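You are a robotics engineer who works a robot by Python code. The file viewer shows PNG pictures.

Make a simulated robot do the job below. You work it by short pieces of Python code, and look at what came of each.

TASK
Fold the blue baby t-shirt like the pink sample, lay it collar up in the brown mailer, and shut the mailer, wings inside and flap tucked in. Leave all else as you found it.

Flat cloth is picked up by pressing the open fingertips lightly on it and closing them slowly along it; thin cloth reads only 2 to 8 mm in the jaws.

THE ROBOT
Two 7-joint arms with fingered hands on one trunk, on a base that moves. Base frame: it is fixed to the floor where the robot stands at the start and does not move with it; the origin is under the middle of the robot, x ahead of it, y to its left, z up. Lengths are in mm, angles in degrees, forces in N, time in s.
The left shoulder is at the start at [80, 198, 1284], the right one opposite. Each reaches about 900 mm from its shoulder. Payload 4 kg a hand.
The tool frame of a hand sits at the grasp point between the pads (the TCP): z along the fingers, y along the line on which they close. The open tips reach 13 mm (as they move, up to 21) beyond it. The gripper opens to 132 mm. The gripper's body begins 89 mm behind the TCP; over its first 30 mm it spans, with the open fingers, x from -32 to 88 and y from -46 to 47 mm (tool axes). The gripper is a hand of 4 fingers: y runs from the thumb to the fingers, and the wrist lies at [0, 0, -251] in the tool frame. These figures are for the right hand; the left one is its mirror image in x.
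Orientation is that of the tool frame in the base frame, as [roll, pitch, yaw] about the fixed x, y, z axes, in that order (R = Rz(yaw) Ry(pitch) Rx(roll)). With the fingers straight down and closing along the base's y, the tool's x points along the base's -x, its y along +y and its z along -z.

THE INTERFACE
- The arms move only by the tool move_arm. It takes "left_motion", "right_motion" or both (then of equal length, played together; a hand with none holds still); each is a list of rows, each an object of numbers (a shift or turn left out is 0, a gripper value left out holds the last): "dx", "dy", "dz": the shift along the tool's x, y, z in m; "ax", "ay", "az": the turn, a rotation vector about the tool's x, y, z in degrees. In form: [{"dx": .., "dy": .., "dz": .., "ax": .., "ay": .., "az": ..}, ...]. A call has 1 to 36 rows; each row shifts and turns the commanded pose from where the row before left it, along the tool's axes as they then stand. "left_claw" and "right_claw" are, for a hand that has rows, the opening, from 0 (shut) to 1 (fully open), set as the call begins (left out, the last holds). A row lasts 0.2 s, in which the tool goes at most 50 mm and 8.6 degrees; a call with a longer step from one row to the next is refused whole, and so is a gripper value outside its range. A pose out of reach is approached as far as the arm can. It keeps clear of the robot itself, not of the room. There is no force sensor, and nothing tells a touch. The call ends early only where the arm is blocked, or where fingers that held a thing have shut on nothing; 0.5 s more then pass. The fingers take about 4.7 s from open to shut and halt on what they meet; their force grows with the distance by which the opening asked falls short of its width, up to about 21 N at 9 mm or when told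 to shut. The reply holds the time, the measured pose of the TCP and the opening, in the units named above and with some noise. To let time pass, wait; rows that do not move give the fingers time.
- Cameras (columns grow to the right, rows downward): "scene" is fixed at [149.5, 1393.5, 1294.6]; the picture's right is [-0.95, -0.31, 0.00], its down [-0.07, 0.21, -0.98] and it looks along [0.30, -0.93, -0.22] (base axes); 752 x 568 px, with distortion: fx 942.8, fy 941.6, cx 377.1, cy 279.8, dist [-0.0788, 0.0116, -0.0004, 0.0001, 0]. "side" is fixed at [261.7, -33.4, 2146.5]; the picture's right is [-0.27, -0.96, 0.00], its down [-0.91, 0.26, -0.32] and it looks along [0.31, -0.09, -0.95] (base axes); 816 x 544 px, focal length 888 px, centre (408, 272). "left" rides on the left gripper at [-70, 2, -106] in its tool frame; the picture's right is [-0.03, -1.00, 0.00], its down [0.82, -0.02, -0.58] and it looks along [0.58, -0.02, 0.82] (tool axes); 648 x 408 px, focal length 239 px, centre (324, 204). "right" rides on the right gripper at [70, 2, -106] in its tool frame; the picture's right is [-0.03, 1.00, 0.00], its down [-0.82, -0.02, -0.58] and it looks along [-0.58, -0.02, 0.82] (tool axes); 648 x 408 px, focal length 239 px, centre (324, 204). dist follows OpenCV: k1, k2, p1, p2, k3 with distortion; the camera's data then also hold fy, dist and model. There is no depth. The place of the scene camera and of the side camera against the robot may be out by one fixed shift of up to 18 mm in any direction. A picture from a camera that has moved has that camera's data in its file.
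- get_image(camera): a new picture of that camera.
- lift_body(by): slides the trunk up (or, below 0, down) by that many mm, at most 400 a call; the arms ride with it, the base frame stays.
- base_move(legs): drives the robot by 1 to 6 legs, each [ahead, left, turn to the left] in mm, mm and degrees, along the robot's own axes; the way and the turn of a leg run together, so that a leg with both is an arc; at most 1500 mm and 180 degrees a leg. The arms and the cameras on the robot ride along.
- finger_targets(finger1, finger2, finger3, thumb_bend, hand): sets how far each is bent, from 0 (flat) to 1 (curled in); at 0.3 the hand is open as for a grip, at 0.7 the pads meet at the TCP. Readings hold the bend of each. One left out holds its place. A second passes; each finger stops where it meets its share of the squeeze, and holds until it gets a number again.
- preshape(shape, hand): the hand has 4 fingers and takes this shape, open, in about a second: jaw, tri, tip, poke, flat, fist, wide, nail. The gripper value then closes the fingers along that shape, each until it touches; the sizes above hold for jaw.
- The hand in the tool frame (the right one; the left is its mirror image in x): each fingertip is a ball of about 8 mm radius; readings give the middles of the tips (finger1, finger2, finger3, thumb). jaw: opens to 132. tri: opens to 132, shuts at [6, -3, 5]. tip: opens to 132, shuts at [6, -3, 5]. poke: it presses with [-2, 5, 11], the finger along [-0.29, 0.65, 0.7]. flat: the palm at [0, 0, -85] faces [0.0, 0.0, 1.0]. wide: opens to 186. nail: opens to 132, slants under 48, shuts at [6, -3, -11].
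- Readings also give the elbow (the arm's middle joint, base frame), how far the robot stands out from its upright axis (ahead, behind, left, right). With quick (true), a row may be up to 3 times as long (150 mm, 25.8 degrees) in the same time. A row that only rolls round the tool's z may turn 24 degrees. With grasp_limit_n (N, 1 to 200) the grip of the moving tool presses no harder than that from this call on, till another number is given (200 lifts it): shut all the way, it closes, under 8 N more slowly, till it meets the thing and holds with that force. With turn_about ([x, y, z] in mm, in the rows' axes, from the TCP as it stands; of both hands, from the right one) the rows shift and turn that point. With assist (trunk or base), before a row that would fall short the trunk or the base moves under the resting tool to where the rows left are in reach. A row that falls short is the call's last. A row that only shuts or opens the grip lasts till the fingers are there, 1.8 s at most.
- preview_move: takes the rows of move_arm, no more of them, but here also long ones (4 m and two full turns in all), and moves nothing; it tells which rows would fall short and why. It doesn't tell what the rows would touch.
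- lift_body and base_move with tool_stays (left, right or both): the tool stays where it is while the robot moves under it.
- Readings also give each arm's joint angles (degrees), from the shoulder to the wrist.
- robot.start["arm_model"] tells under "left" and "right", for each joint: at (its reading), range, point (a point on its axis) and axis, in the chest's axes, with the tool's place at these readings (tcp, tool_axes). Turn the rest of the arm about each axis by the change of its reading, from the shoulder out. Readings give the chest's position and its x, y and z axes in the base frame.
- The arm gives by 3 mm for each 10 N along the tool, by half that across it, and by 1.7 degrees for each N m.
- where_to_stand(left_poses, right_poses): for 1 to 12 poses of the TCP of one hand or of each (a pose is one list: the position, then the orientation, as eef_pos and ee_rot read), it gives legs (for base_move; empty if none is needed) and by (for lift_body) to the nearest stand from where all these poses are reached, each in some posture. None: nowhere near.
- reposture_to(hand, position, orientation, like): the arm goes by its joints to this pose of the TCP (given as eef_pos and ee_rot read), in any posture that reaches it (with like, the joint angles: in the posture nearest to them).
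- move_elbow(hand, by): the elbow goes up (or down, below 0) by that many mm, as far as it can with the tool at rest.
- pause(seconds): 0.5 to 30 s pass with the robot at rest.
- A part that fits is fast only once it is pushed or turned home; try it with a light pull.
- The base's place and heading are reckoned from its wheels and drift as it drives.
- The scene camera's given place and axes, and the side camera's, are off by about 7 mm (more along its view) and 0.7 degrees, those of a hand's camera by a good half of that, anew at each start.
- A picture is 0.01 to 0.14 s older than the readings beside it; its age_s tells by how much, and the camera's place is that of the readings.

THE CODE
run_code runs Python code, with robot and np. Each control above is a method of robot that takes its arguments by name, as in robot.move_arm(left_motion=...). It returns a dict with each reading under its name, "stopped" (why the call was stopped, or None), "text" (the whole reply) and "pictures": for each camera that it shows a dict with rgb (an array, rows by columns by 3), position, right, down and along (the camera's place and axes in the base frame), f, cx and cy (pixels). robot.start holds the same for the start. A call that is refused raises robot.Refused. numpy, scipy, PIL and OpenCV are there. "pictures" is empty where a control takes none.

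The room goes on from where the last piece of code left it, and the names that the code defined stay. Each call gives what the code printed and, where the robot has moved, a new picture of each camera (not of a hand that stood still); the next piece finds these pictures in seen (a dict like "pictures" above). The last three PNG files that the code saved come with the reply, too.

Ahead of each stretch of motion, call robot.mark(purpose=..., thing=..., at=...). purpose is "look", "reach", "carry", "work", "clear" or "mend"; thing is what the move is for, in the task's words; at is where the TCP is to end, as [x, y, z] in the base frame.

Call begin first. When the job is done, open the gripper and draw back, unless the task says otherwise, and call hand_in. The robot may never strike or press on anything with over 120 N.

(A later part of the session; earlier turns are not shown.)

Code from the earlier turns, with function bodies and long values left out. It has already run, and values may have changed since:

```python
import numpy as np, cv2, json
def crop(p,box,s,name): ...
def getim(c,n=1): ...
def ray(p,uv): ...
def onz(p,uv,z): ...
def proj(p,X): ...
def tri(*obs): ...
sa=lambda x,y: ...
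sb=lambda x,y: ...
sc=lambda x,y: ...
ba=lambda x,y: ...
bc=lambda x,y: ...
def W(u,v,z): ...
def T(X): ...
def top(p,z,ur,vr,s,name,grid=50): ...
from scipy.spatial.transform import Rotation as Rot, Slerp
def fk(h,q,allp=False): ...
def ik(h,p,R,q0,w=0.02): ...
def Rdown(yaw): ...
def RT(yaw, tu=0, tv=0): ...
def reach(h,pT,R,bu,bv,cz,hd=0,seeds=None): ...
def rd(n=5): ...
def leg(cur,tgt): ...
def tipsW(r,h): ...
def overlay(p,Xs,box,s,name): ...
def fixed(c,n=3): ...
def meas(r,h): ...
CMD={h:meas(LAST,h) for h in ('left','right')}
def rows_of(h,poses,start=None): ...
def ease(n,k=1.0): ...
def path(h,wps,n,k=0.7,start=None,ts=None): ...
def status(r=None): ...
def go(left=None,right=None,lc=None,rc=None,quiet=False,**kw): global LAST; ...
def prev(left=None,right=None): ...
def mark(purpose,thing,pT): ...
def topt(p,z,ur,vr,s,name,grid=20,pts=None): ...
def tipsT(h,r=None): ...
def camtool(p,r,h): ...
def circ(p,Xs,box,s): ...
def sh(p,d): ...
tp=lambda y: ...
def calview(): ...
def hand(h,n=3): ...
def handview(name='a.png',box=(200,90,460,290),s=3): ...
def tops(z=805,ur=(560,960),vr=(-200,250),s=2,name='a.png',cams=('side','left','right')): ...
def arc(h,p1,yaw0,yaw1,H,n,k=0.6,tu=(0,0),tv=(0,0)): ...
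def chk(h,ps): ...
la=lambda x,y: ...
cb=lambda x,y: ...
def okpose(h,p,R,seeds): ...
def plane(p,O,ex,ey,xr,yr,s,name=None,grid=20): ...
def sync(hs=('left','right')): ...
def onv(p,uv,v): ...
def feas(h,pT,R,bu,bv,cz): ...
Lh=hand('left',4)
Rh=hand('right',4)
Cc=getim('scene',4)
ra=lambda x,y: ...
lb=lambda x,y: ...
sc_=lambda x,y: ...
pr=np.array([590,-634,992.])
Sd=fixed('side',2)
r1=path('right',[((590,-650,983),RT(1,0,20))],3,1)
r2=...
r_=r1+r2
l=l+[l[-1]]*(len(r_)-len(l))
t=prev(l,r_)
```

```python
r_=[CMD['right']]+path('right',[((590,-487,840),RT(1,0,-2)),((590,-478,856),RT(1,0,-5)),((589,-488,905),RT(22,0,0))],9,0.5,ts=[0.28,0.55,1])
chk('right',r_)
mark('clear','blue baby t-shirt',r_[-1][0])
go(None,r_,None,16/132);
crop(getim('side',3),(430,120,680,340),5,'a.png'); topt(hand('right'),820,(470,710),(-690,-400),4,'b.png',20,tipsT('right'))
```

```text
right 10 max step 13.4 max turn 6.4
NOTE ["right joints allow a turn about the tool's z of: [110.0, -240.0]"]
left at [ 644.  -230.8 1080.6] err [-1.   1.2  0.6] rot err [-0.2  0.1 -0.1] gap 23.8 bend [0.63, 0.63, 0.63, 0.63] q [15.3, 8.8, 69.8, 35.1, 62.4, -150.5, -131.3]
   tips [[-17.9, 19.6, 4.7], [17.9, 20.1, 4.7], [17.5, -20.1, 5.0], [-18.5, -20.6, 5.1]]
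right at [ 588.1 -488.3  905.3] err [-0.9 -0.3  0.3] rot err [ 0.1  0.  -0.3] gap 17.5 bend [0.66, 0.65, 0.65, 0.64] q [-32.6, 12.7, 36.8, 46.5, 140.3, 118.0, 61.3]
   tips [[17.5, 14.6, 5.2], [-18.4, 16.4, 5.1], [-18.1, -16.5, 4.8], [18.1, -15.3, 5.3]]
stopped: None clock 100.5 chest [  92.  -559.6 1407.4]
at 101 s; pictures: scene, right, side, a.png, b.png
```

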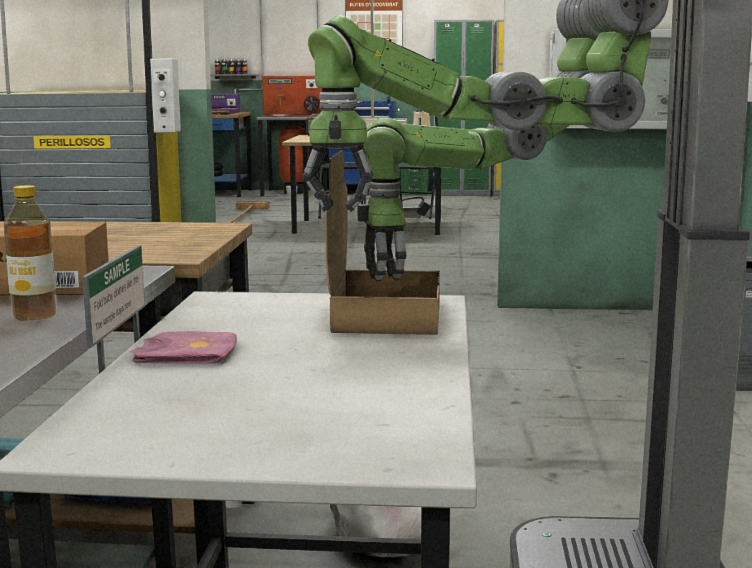

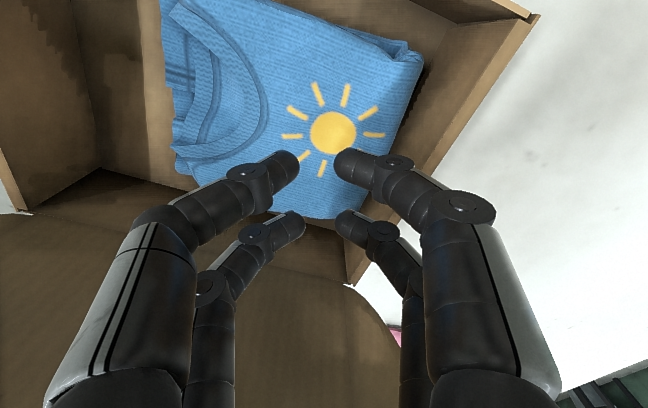

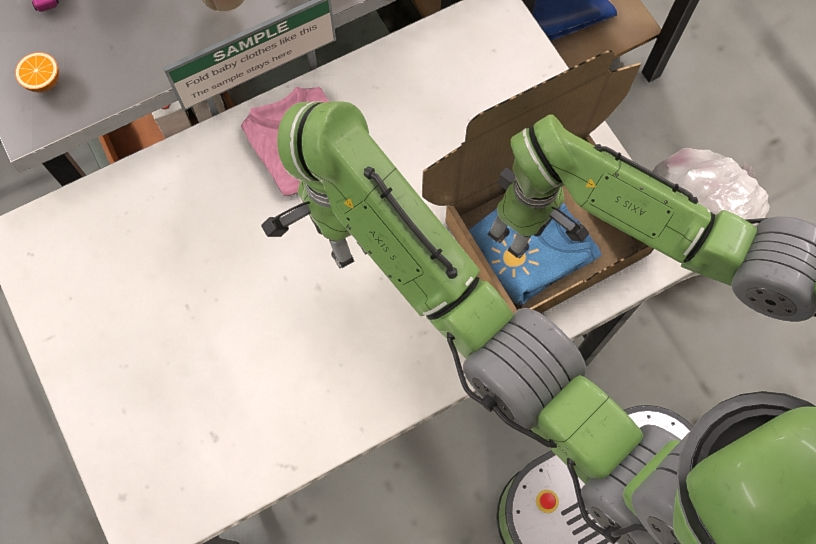

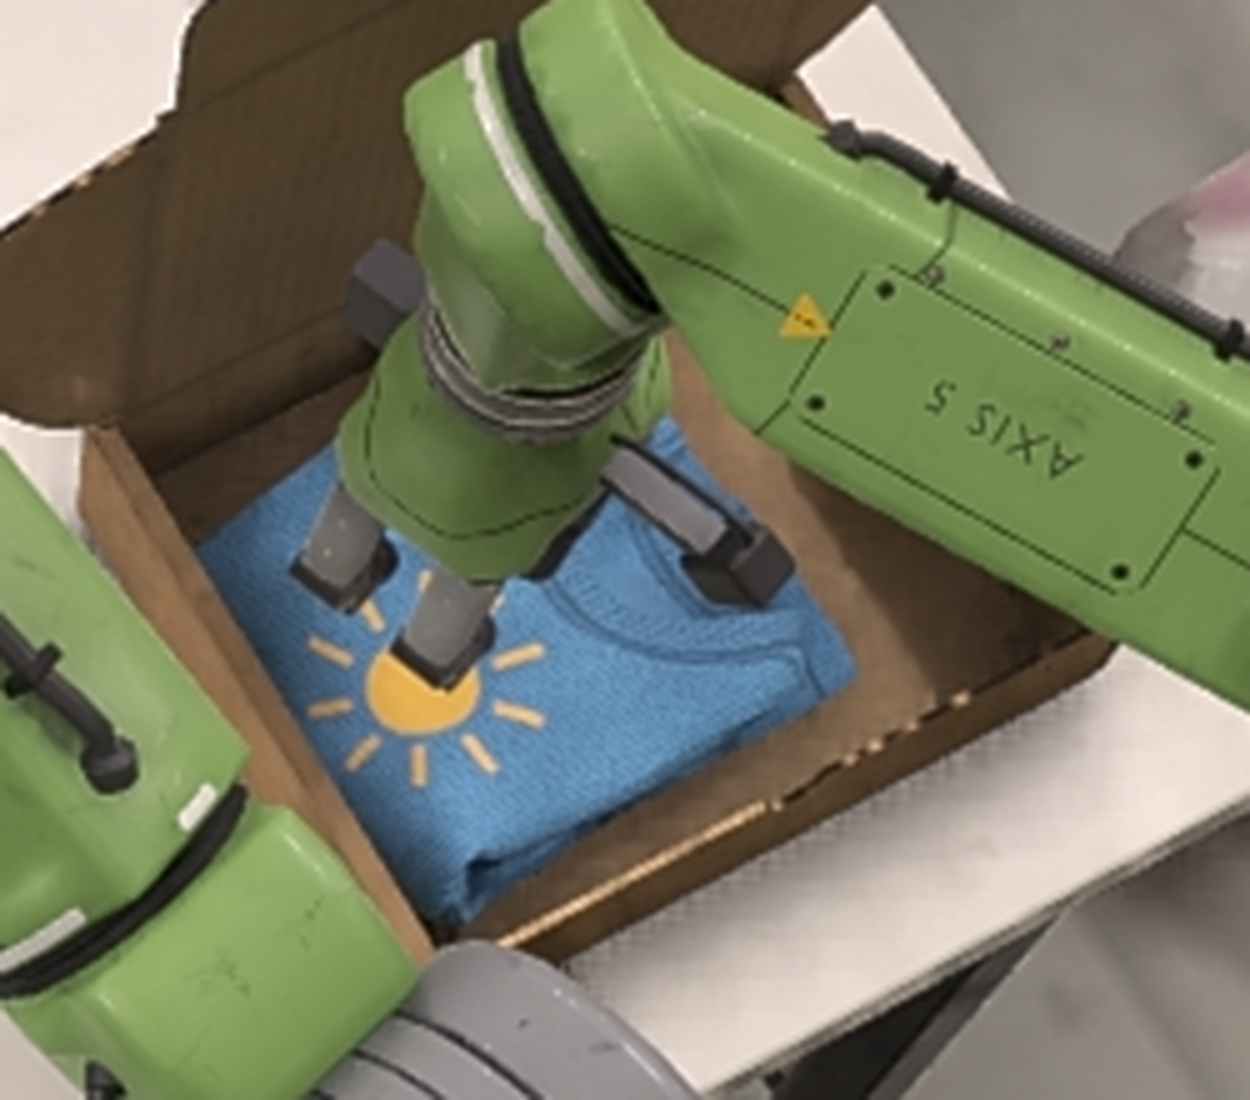

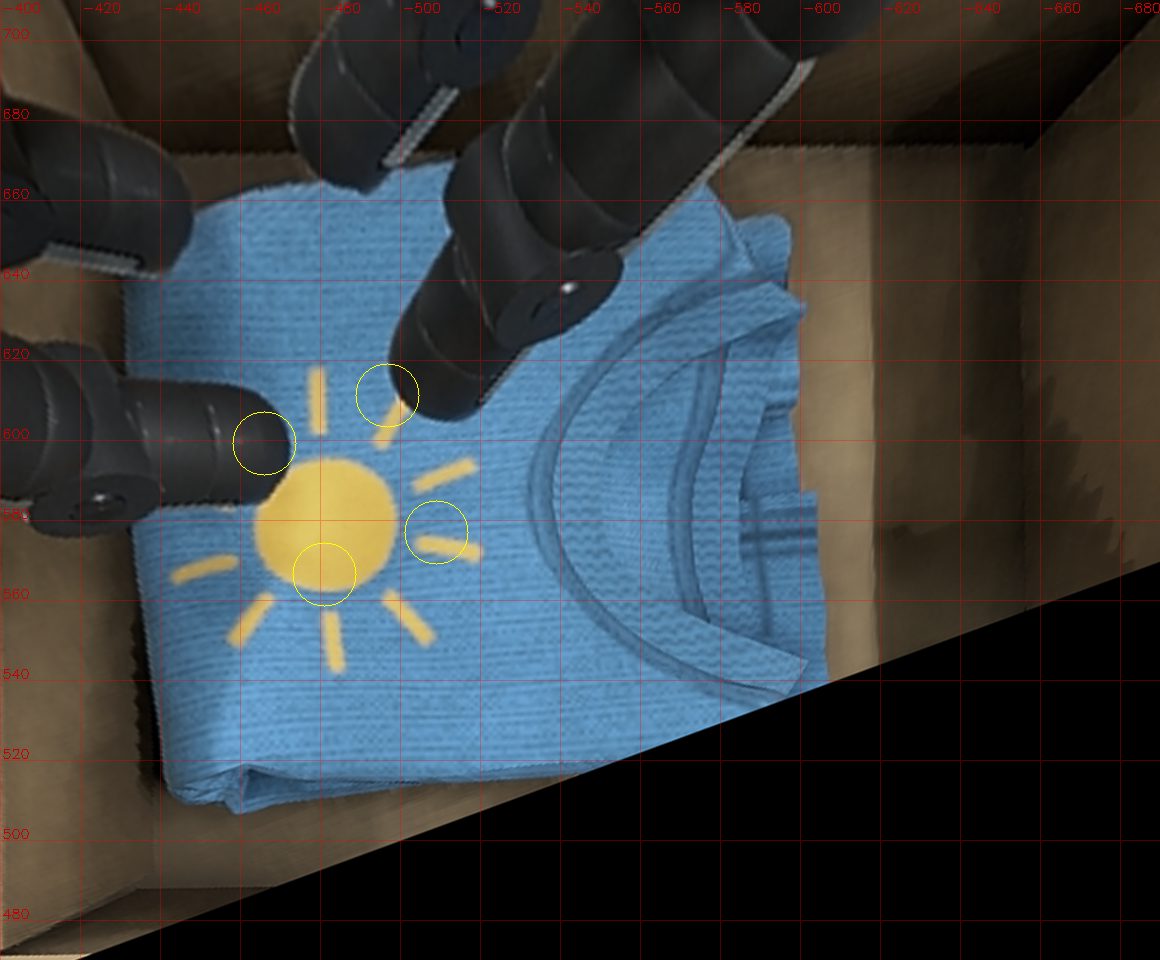

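```python
r_=path('right',[((586,-555,895),RT(66)),((584,-578,858),RT(88)),((584,-579,823),RT(90))],13,0.5,ts=[0.55,0.8,1])
chk('right',r_); t=prev(None,r_)
if 'every row is in reach' in t:
    mark('reach','blue baby t-shirt',r_[-1][0])
    go(None,r_,None,20/132);
    crop(getim('right',2),(150,40,500,340),3,'a.png')
    pr=np.array([585,-606,823.])
    mark('work','blue baby t-shirt',pr)
    go(None,path('right',[(pr,RT(90))],5,0.8));
    topt(hand('right'),815,(470,710),(-690,-400),4,'b.png',20,tipsT('right')); crop(getim('side',3),(430,120,680,340),5,'c.png')
```

```text
right 13 max step 18.4 max turn 8.3
preview: every row is in reach
right fingertips at the last pose, as now bent (base frame): [[690.0, -450.0, 818.0], [682.0, -415.0, 818.0], [713.0, -408.0, 818.0], [721.0, -443.0, 818.0]]
NOTE ["right joints allow a turn about the tool's z of: [180.0, -170.0]"]
left at [ 644.1 -231.  1080.6] err [-0.9  1.   0.6] rot err [-0.1  0.1 -0.1] gap 23.8 bend [0.63, 0.63, 0.63, 0.63] q [15.3, 8.8, 69.8, 35.1, 62.3, -150.5, -131.4]
   tips [[-17.9, 19.6, 4.7], [17.9, 20.1, 4.7], [17.5, -20.1, 5.0], [-18.5, -20.6, 5.1]]
right at [ 583.9 -579.6  823.3] err [-0.1 -0.6  0.3] rot err [-0.2  0.2 -0.1] gap 21.8 bend [0.64, 0.64, 0.64, 0.63] q [-23.2, 3.7, 37.7, 43.7, 147.8, 102.9, -8.6]
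   tips [[17.5, 17.6, 5.9], [-17.7, 16.9, 5.3], [-17.3, -17.9, 5.1], [18.5, -17.7, 5.3]]
stopped: None clock 103.7 chest [  92.1 -559.8 1407.4]
NOTE ["right joints allow a turn about the tool's z of: [180.0, -160.0]"]
left at [ 644.  -231.1 1080.7] err [-1.   0.9  0.7] rot err [-0.1  0.1 -0.1] gap 23.8 bend [0.63, 0.63, 0.63, 0.63] q [15.3, 8.9, 69.8, 35.1, 62.4, -150.5, -131.4]
   tips [[-17.9, 19.6, 4.7], [17.9, 20.1, 4.7], [17.5, -20.1, 5.0], [-18.5, -20.6, 5.1]]
right at [ 584.6 -606.   823.2] err [-0.4 -0.   0.2] rot err [-0.1  0.2 -0.2] gap 19.5 bend [0.64, 0.64, 0.64, 0.64] q [-20.0, 1.1, 39.2, 45.4, 147.5, 103.6, -12.1]
   tips [[17.5, 17.6, 5.9], [-18.7, 18.6, 5.0], [-18.3, -17.3, 4.2], [18.5, -17.7, 5.3]]
stopped: None clock 105.0 chest [  91.9 -560.  1407.4]
at 105 s; pictures: scene, right, side, a.png, b.png, c.png
```

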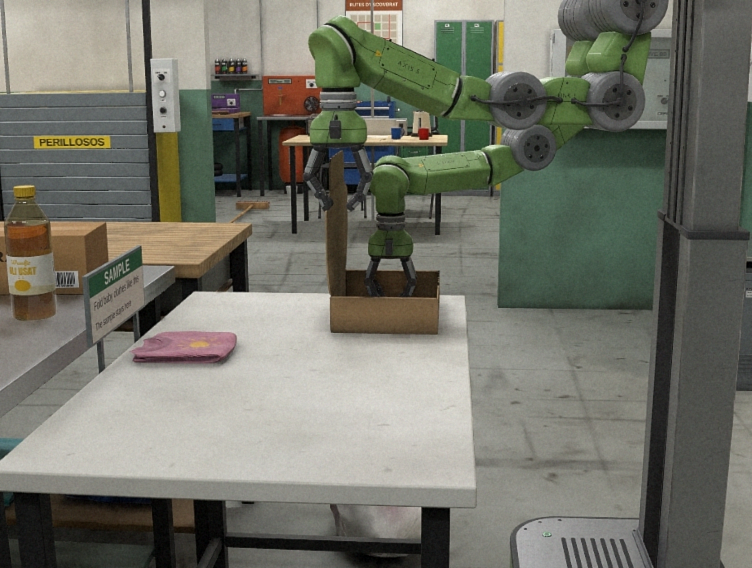

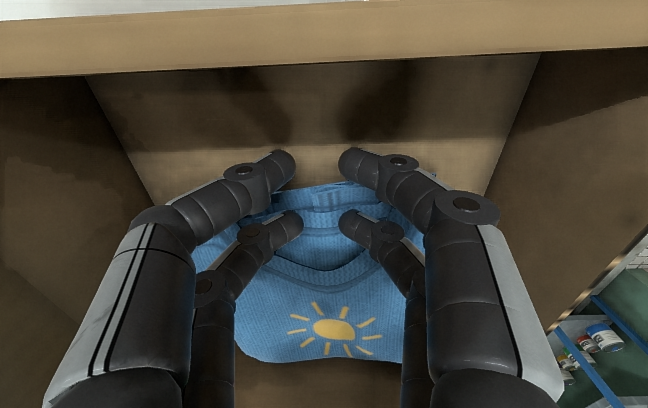

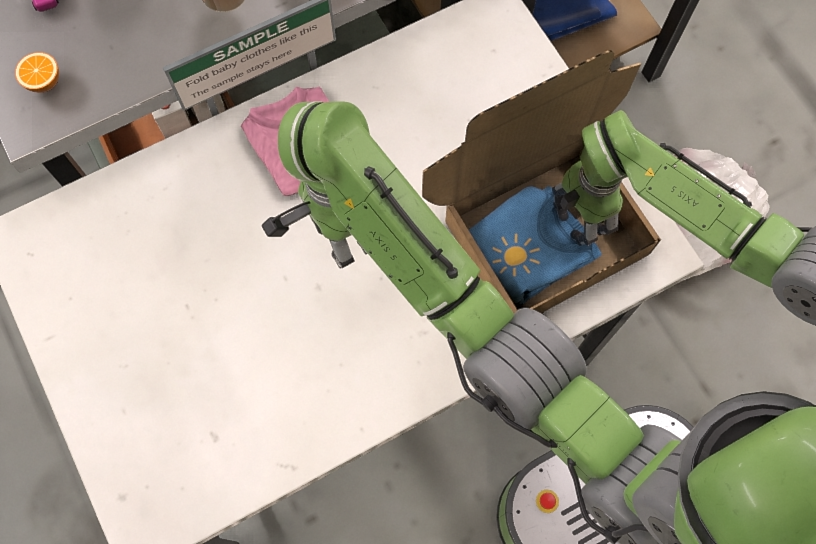

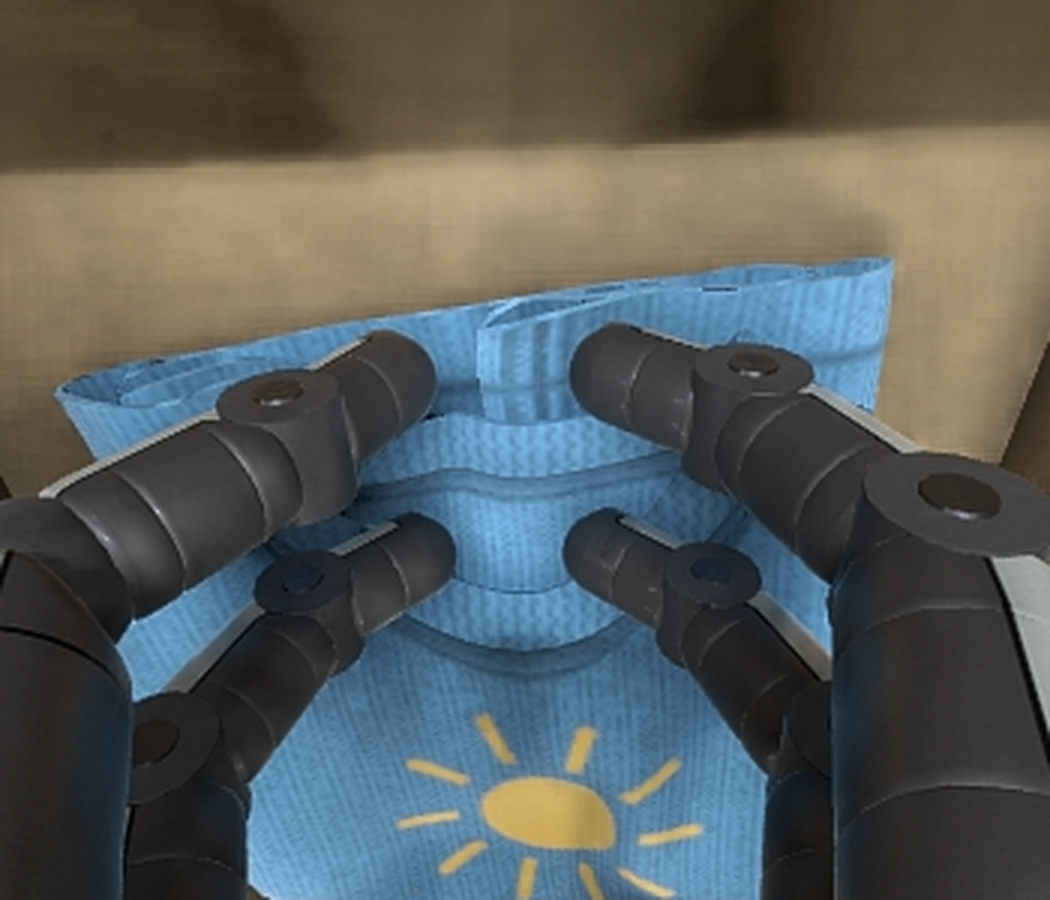

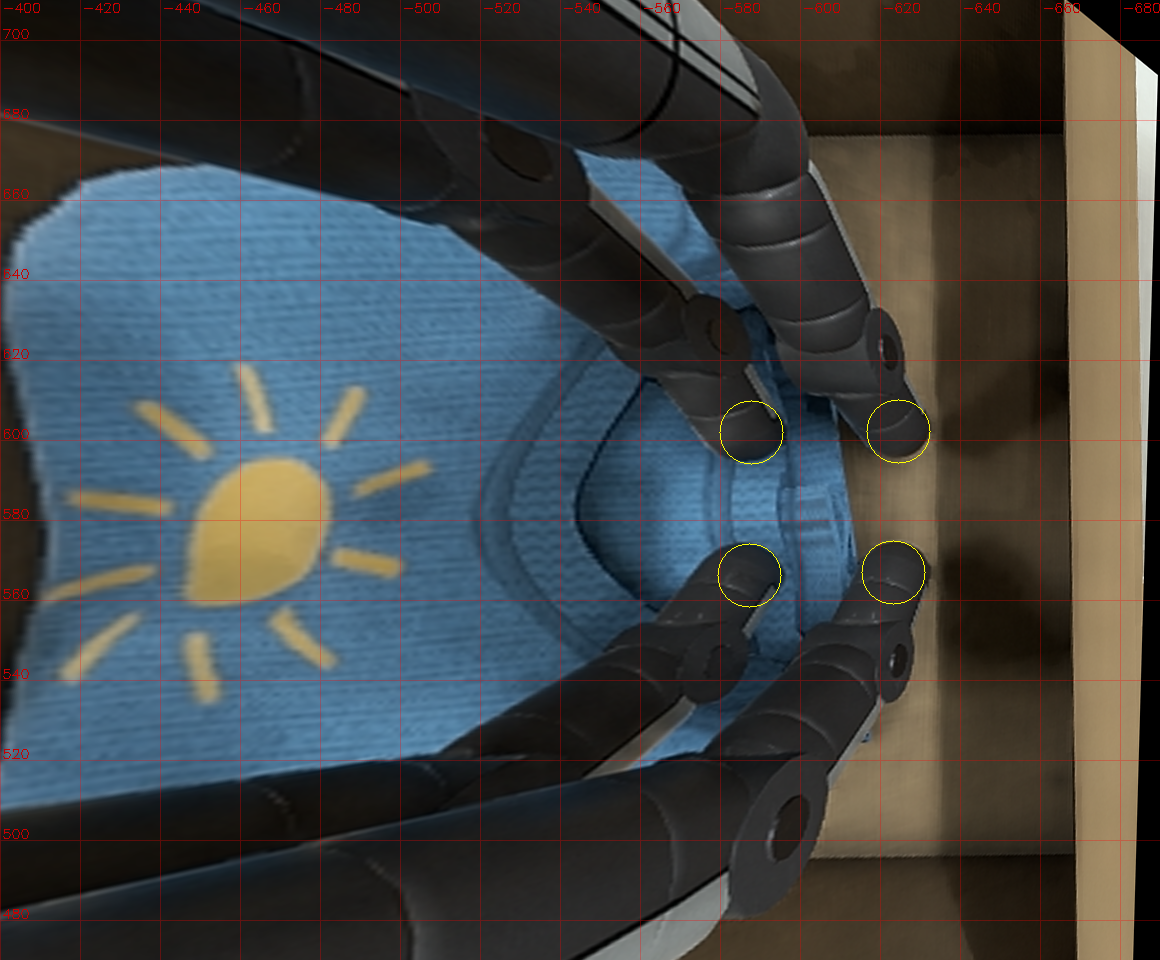

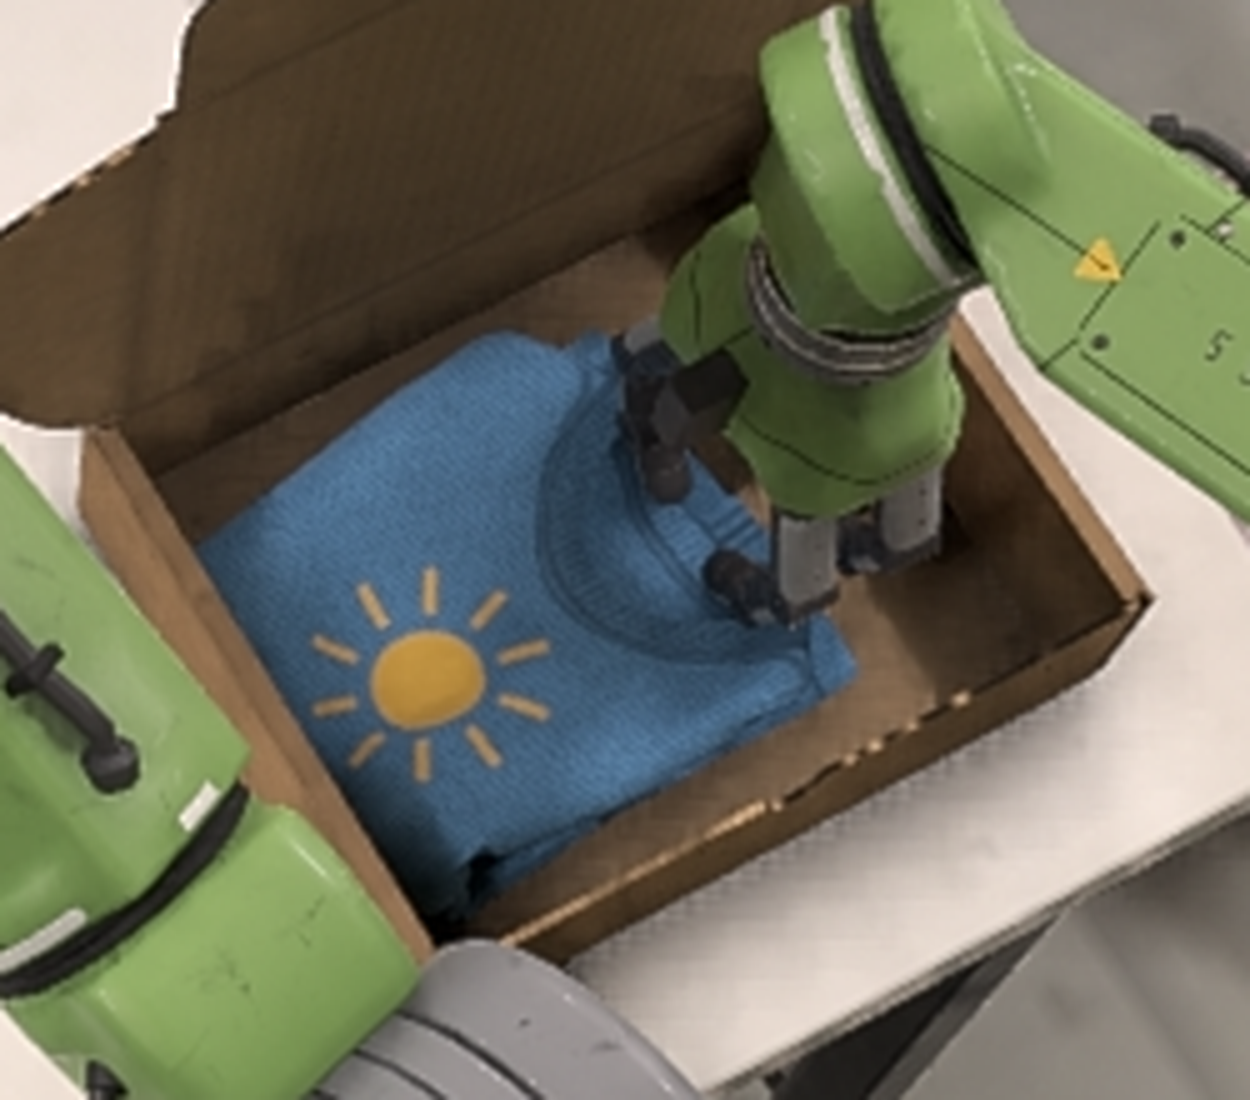

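```python
pr=np.array([585,-618,819.7])
mark('work','blue baby t-shirt',pr)
r1=path('right',[((585,-605,819.7),RT(90))],2,0.5); r2=path('right',[(pr,RT(90))],3,0.6,start=r1[-1])
go(None,r1+r2);
topt(hand('right'),812,(470,710),(-690,-400),4,'b.png',20,tipsT('right')); crop(getim('side',3),(430,120,680,340),5,'c.png')
```

```text
NOTE ["right joints allow a turn about the tool's z of: [190.0, -160.0]"]
left at [ 644.  -231.  1080.7] err [-1.   1.   0.7] rot err [-0.1  0.1 -0.1] gap 23.8 bend [0.63, 0.63, 0.63, 0.63] q [15.3, 8.9, 69.8, 35.1, 62.3, -150.5, -131.4]
   tips [[-17.9, 19.6, 4.7], [17.9, 20.1, 4.7], [17.5, -20.1, 5.0], [-18.5, -20.6, 5.1]]
right at [ 584.7 -618.1  820.6] err [-0.3 -0.1  0.9] rot err [-0.1  0.2 -0.1] gap 19.5 bend [0.64, 0.64, 0.64, 0.64] q [-18.4, 0.2, 39.4, 45.9, 147.7, 103.4, -13.5]
   tips [[17.5, 17.6, 5.9], [-18.7, 18.6, 5.0], [-18.1, -18.0, 4.7], [18.5, -17.7, 5.3]]
stopped: None clock 106.5 chest [  91.8 -559.9 1407.4]
at 106 s; pictures: scene, right, side, b.png, c.png
```

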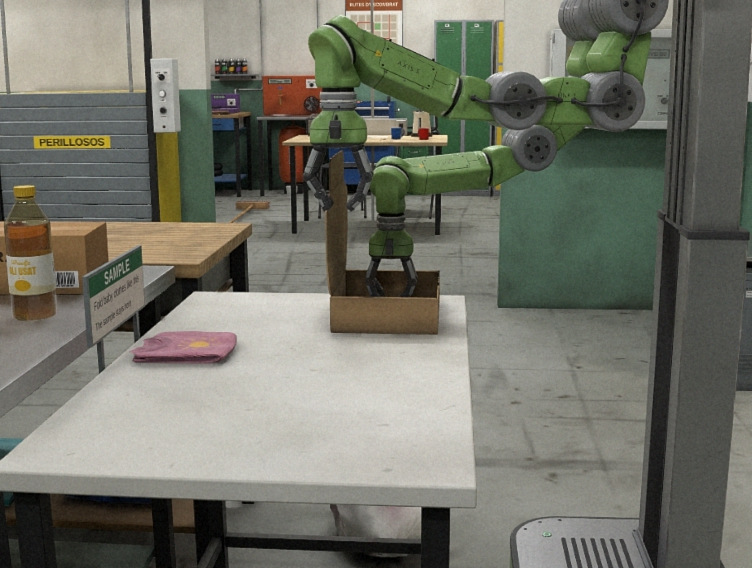

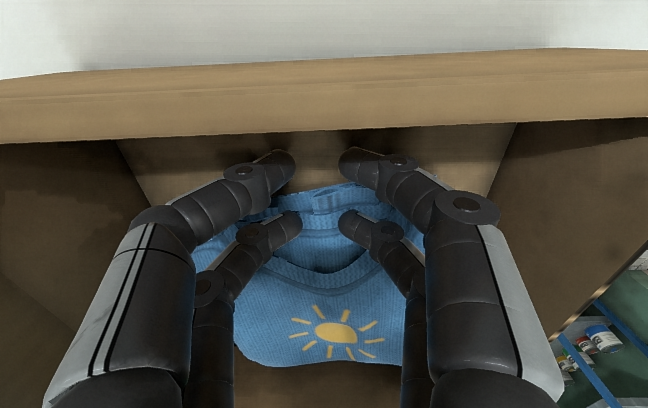

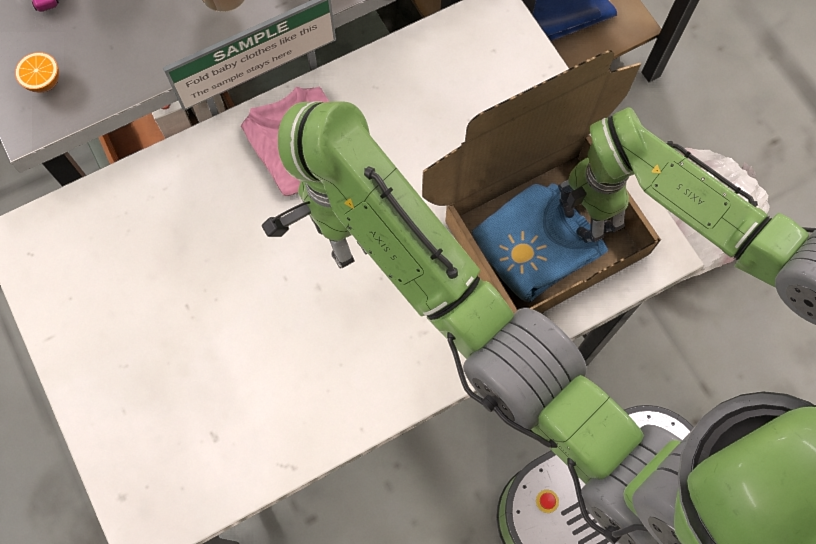

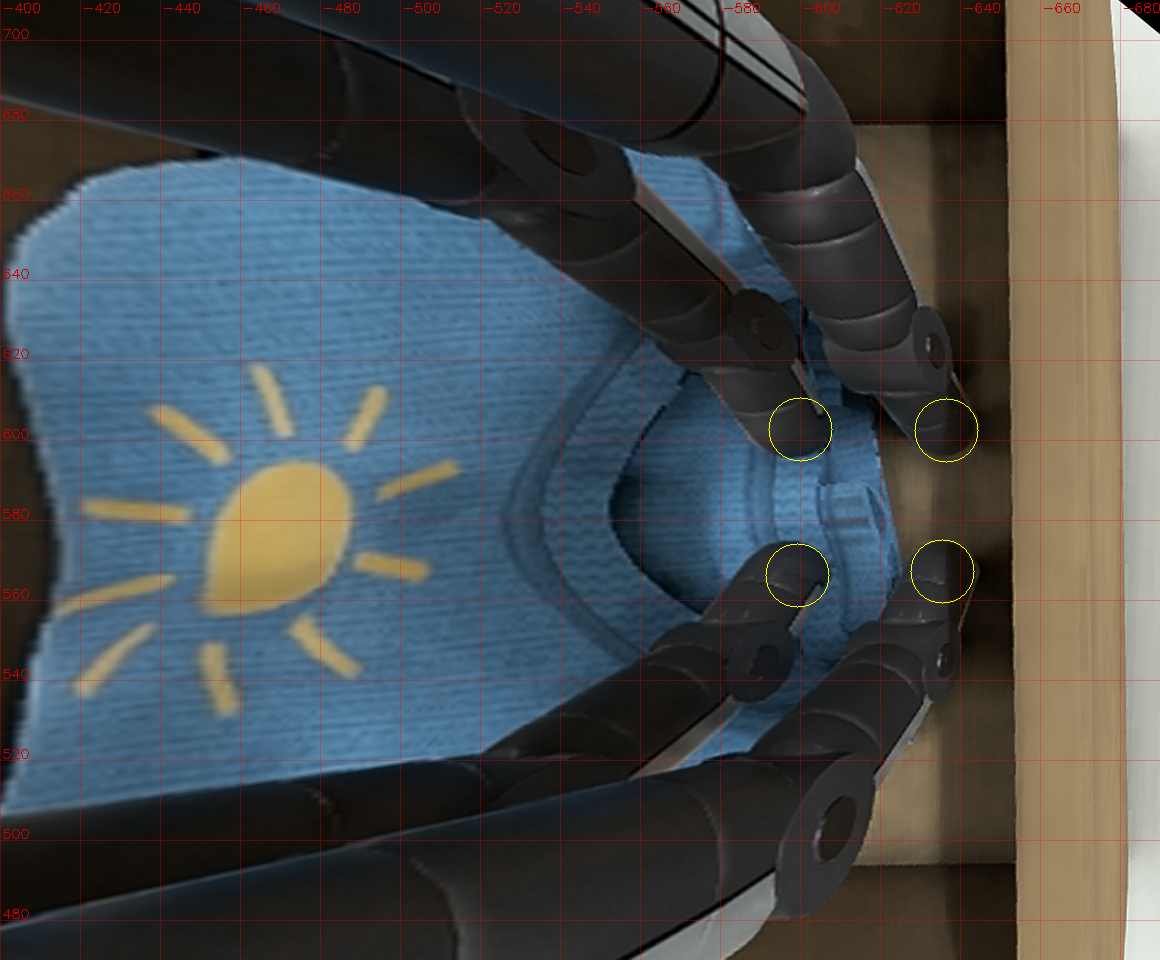

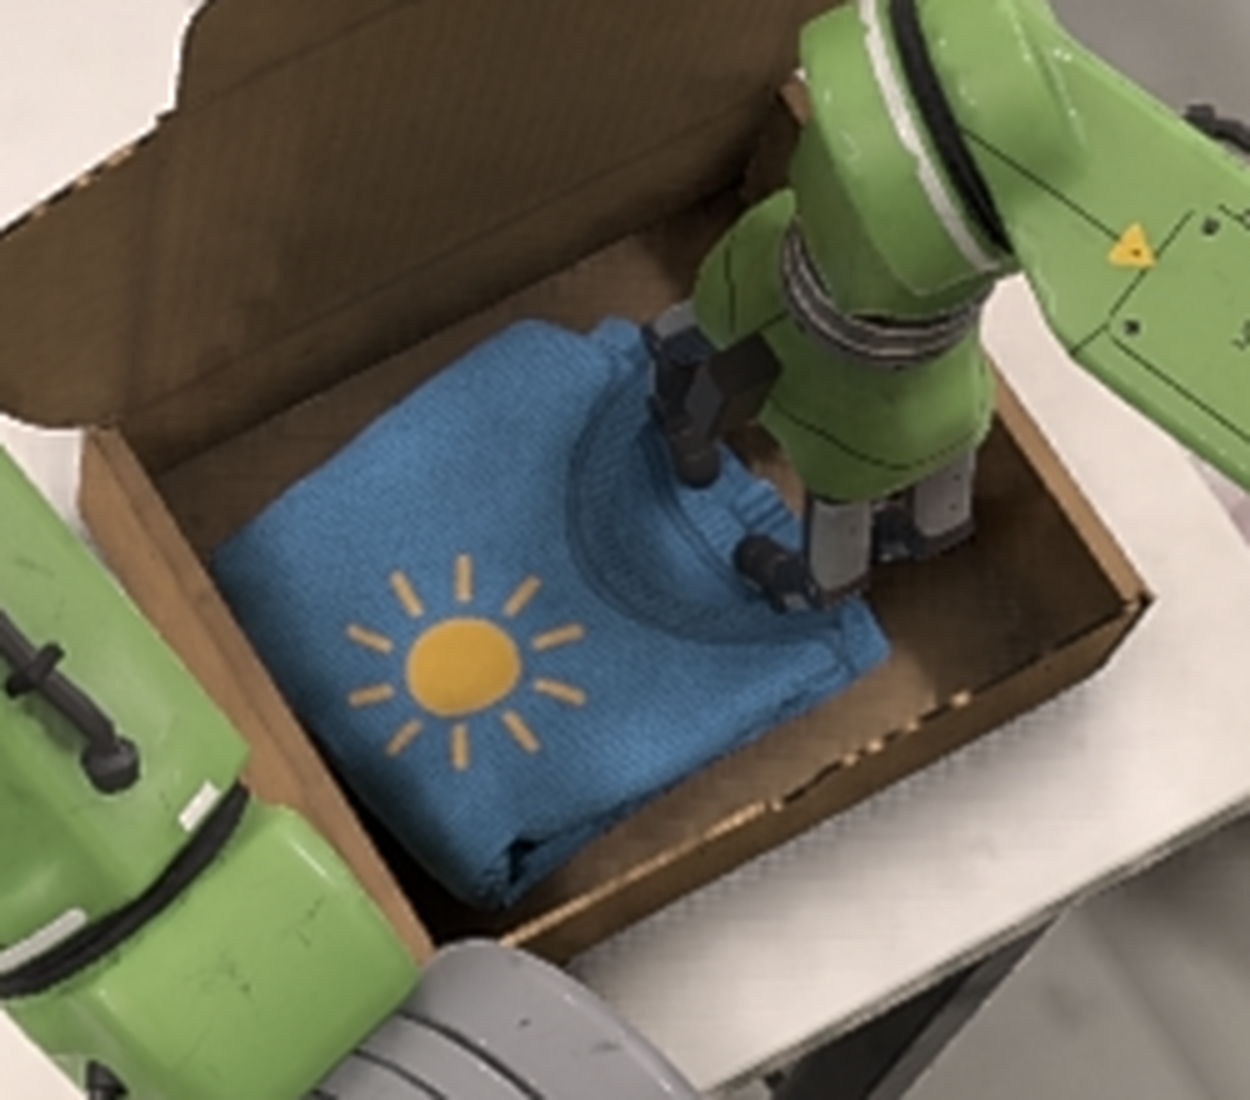

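```python
pr=np.array([585.5,-632,819.7])
mark('work','blue baby t-shirt',pr)
go(None,path('right',[(pr,RT(90))],3,0.8),quiet=True)
def Rw(sg,phi,al,be,th=90,byaw=0):
    """tool axes for a fork on a wing folded by phi; lean al along the wing, be to its outer side; lid angle th"""
    f=np.radians(phi); ew=np.array([-np.sin(f),sg*np.cos(f),0]); eo=np.array([np.cos(f),sg*np.sin(f),0]); es=np.array([0,0,1.])
    up=np.cos(np.radians(al))*es+np.sin(np.radians(al))*ew; xo=np.cos(np.radians(al))*ew-np.sin(np.radians(al))*es
    up=np.cos(np.radians(be))*up+np.sin(np.radians(be))*eo
    z=-up; x=-sg*xo; R=np.stack([x,np.cross(z,x),z],1)
    return Rot.from_euler('z',byaw,degrees=True).as_matrix()@Rot.from_euler('y',th-90,degrees=True).as_matrix()@R
pr=np.array([686,-762,1048.]); pl=np.array([686,-334,1048.])
r_=path('right',[((586,-630,850),RT(90)),((590,-650,905),RT(90)),((615,-745,985),Rw(-1,0,12,0)),(pr,Rw(-1,0,20,0))],18,0.7,ts=[0.15,0.35,0.7,1])
l=[CMD['left']]*8+path('left',[(pl,Rw(1,0,20,0))],10,0.8)
chk('right',r_); chk('left',l); t=prev(l,r_)
if 'every row is in reach' in t:
    mark('reach','mailer wings',pr)
    go(l,r_,None,24/132);
    crop(getim('side',3),(400,30,680,340),4,'a.png')
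```

```text
NOTE ["right joints allow a turn about the tool's z of: [190.0, -160.0]"]
right 18 max step 31.1 max turn 2.6
left 18 max step 15.8 max turn 2.8
preview: every row is in reach
left fingertips at the last pose, as now bent (base frame): [[721.0, -156.0, 1037.0], [728.0, -189.0, 1050.0], [767.0, -180.0, 1050.0], [760.0, -147.0, 1037.0]]
right fingertips at the last pose, as now bent (base frame): [[828.0, -603.0, 1038.0], [820.0, -570.0, 1050.0], [855.0, -562.0, 1050.0], [863.0, -595.0, 1038.0]]
NOTE ["left joints allow a turn about the tool's z of: [60.0, -320.0]", "right joints allow a turn about the tool's z of: [240.0, -120.0]"]
left at [ 685.8 -332.2 1048.6] err [-0.2  1.8  0.6] rot err [ 0.1 -0.1 -0.1] gap 23.8 bend [0.63, 0.63, 0.63, 0.63] q [12.6, 17.6, 57.6, 29.5, 72.9, -137.9, -134.6]
   tips [[-17.9, 19.6, 4.7], [17.9, 20.1, 4.7], [17.5, -20.1, 5.0], [-18.5, -20.6, 5.1]]
right at [ 685.6 -761.8 1048.6] err [-0.4  0.2  0.6] rot err [-0.3 -0.2 -0.1] gap 23.8 bend [0.63, 0.63, 0.62, 0.63] q [10.0, 15.8, 56.4, 34.5, 147.1, 139.4, -57.0]
   tips [[18.1, 19.6, 4.3], [-18.2, 20.0, 4.9], [-18.0, -19.1, 4.6], [18.0, -19.9, 5.4]]
stopped: None clock 112.1 chest [  92.9 -560.9 1412.7]
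at 112 s; pictures: scene, right, left, side, a.png
```

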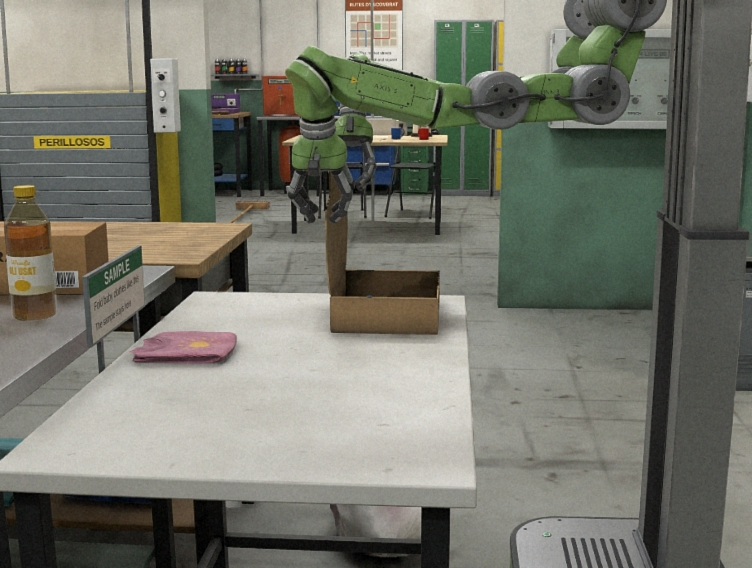

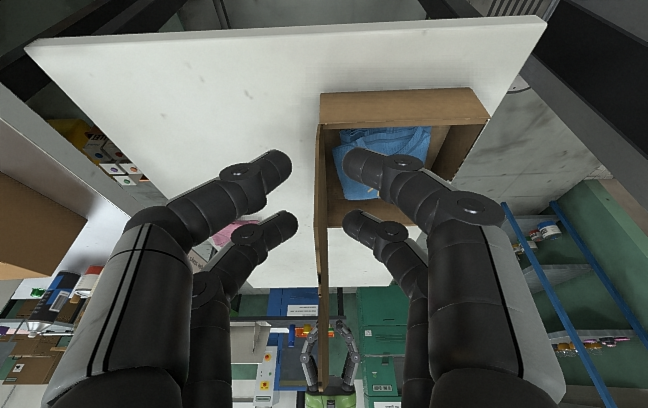

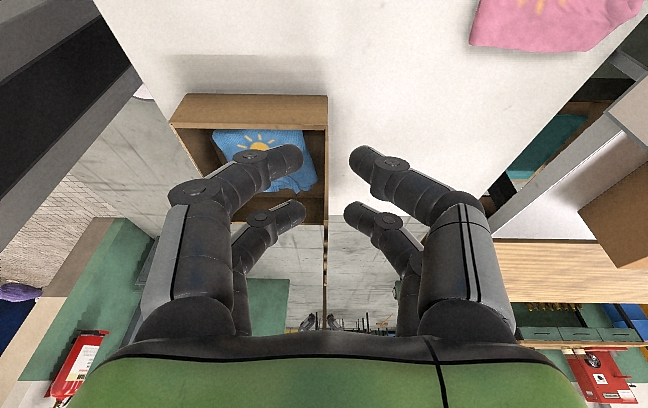

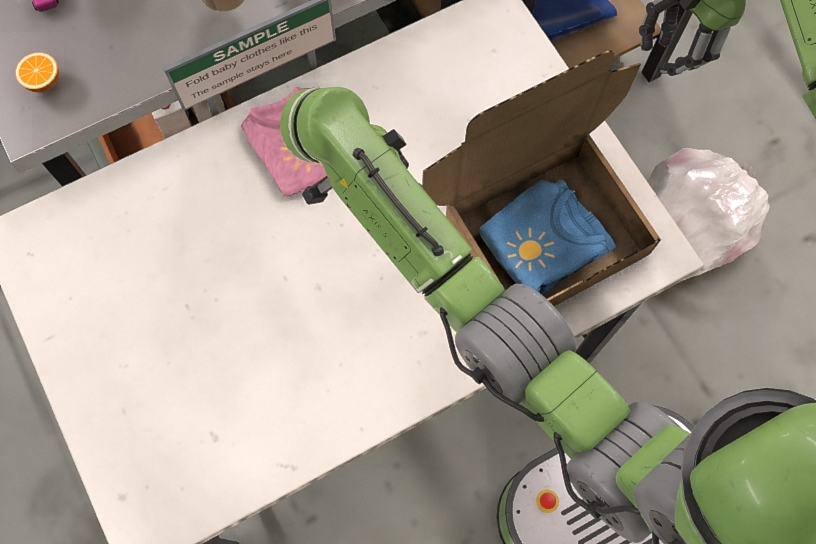

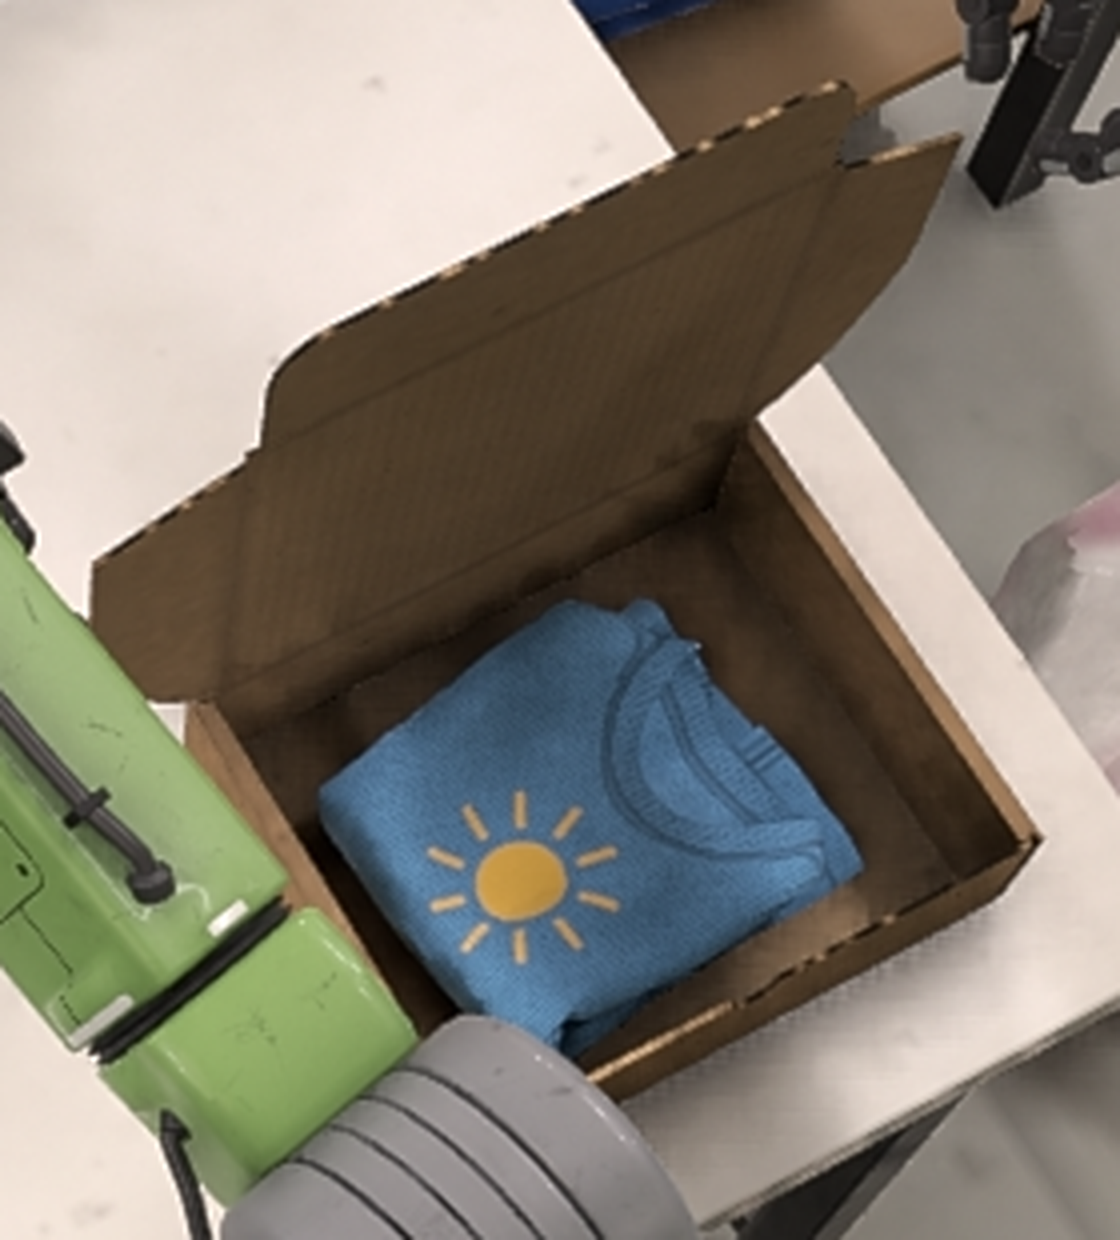

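```python
Lh=hand('left',4); Rh=hand('right',4); Sd=fixed('side',4)
crop(Rh,(290,70,510,260),6,'a.png'); crop(Lh,(150,80,370,270),6,'b.png'); top(Sd,818,(470,710),(-700,-400),4,'c.png',20);
```

```text
at 112 s; pictures: a.png, b.png, c.png
```

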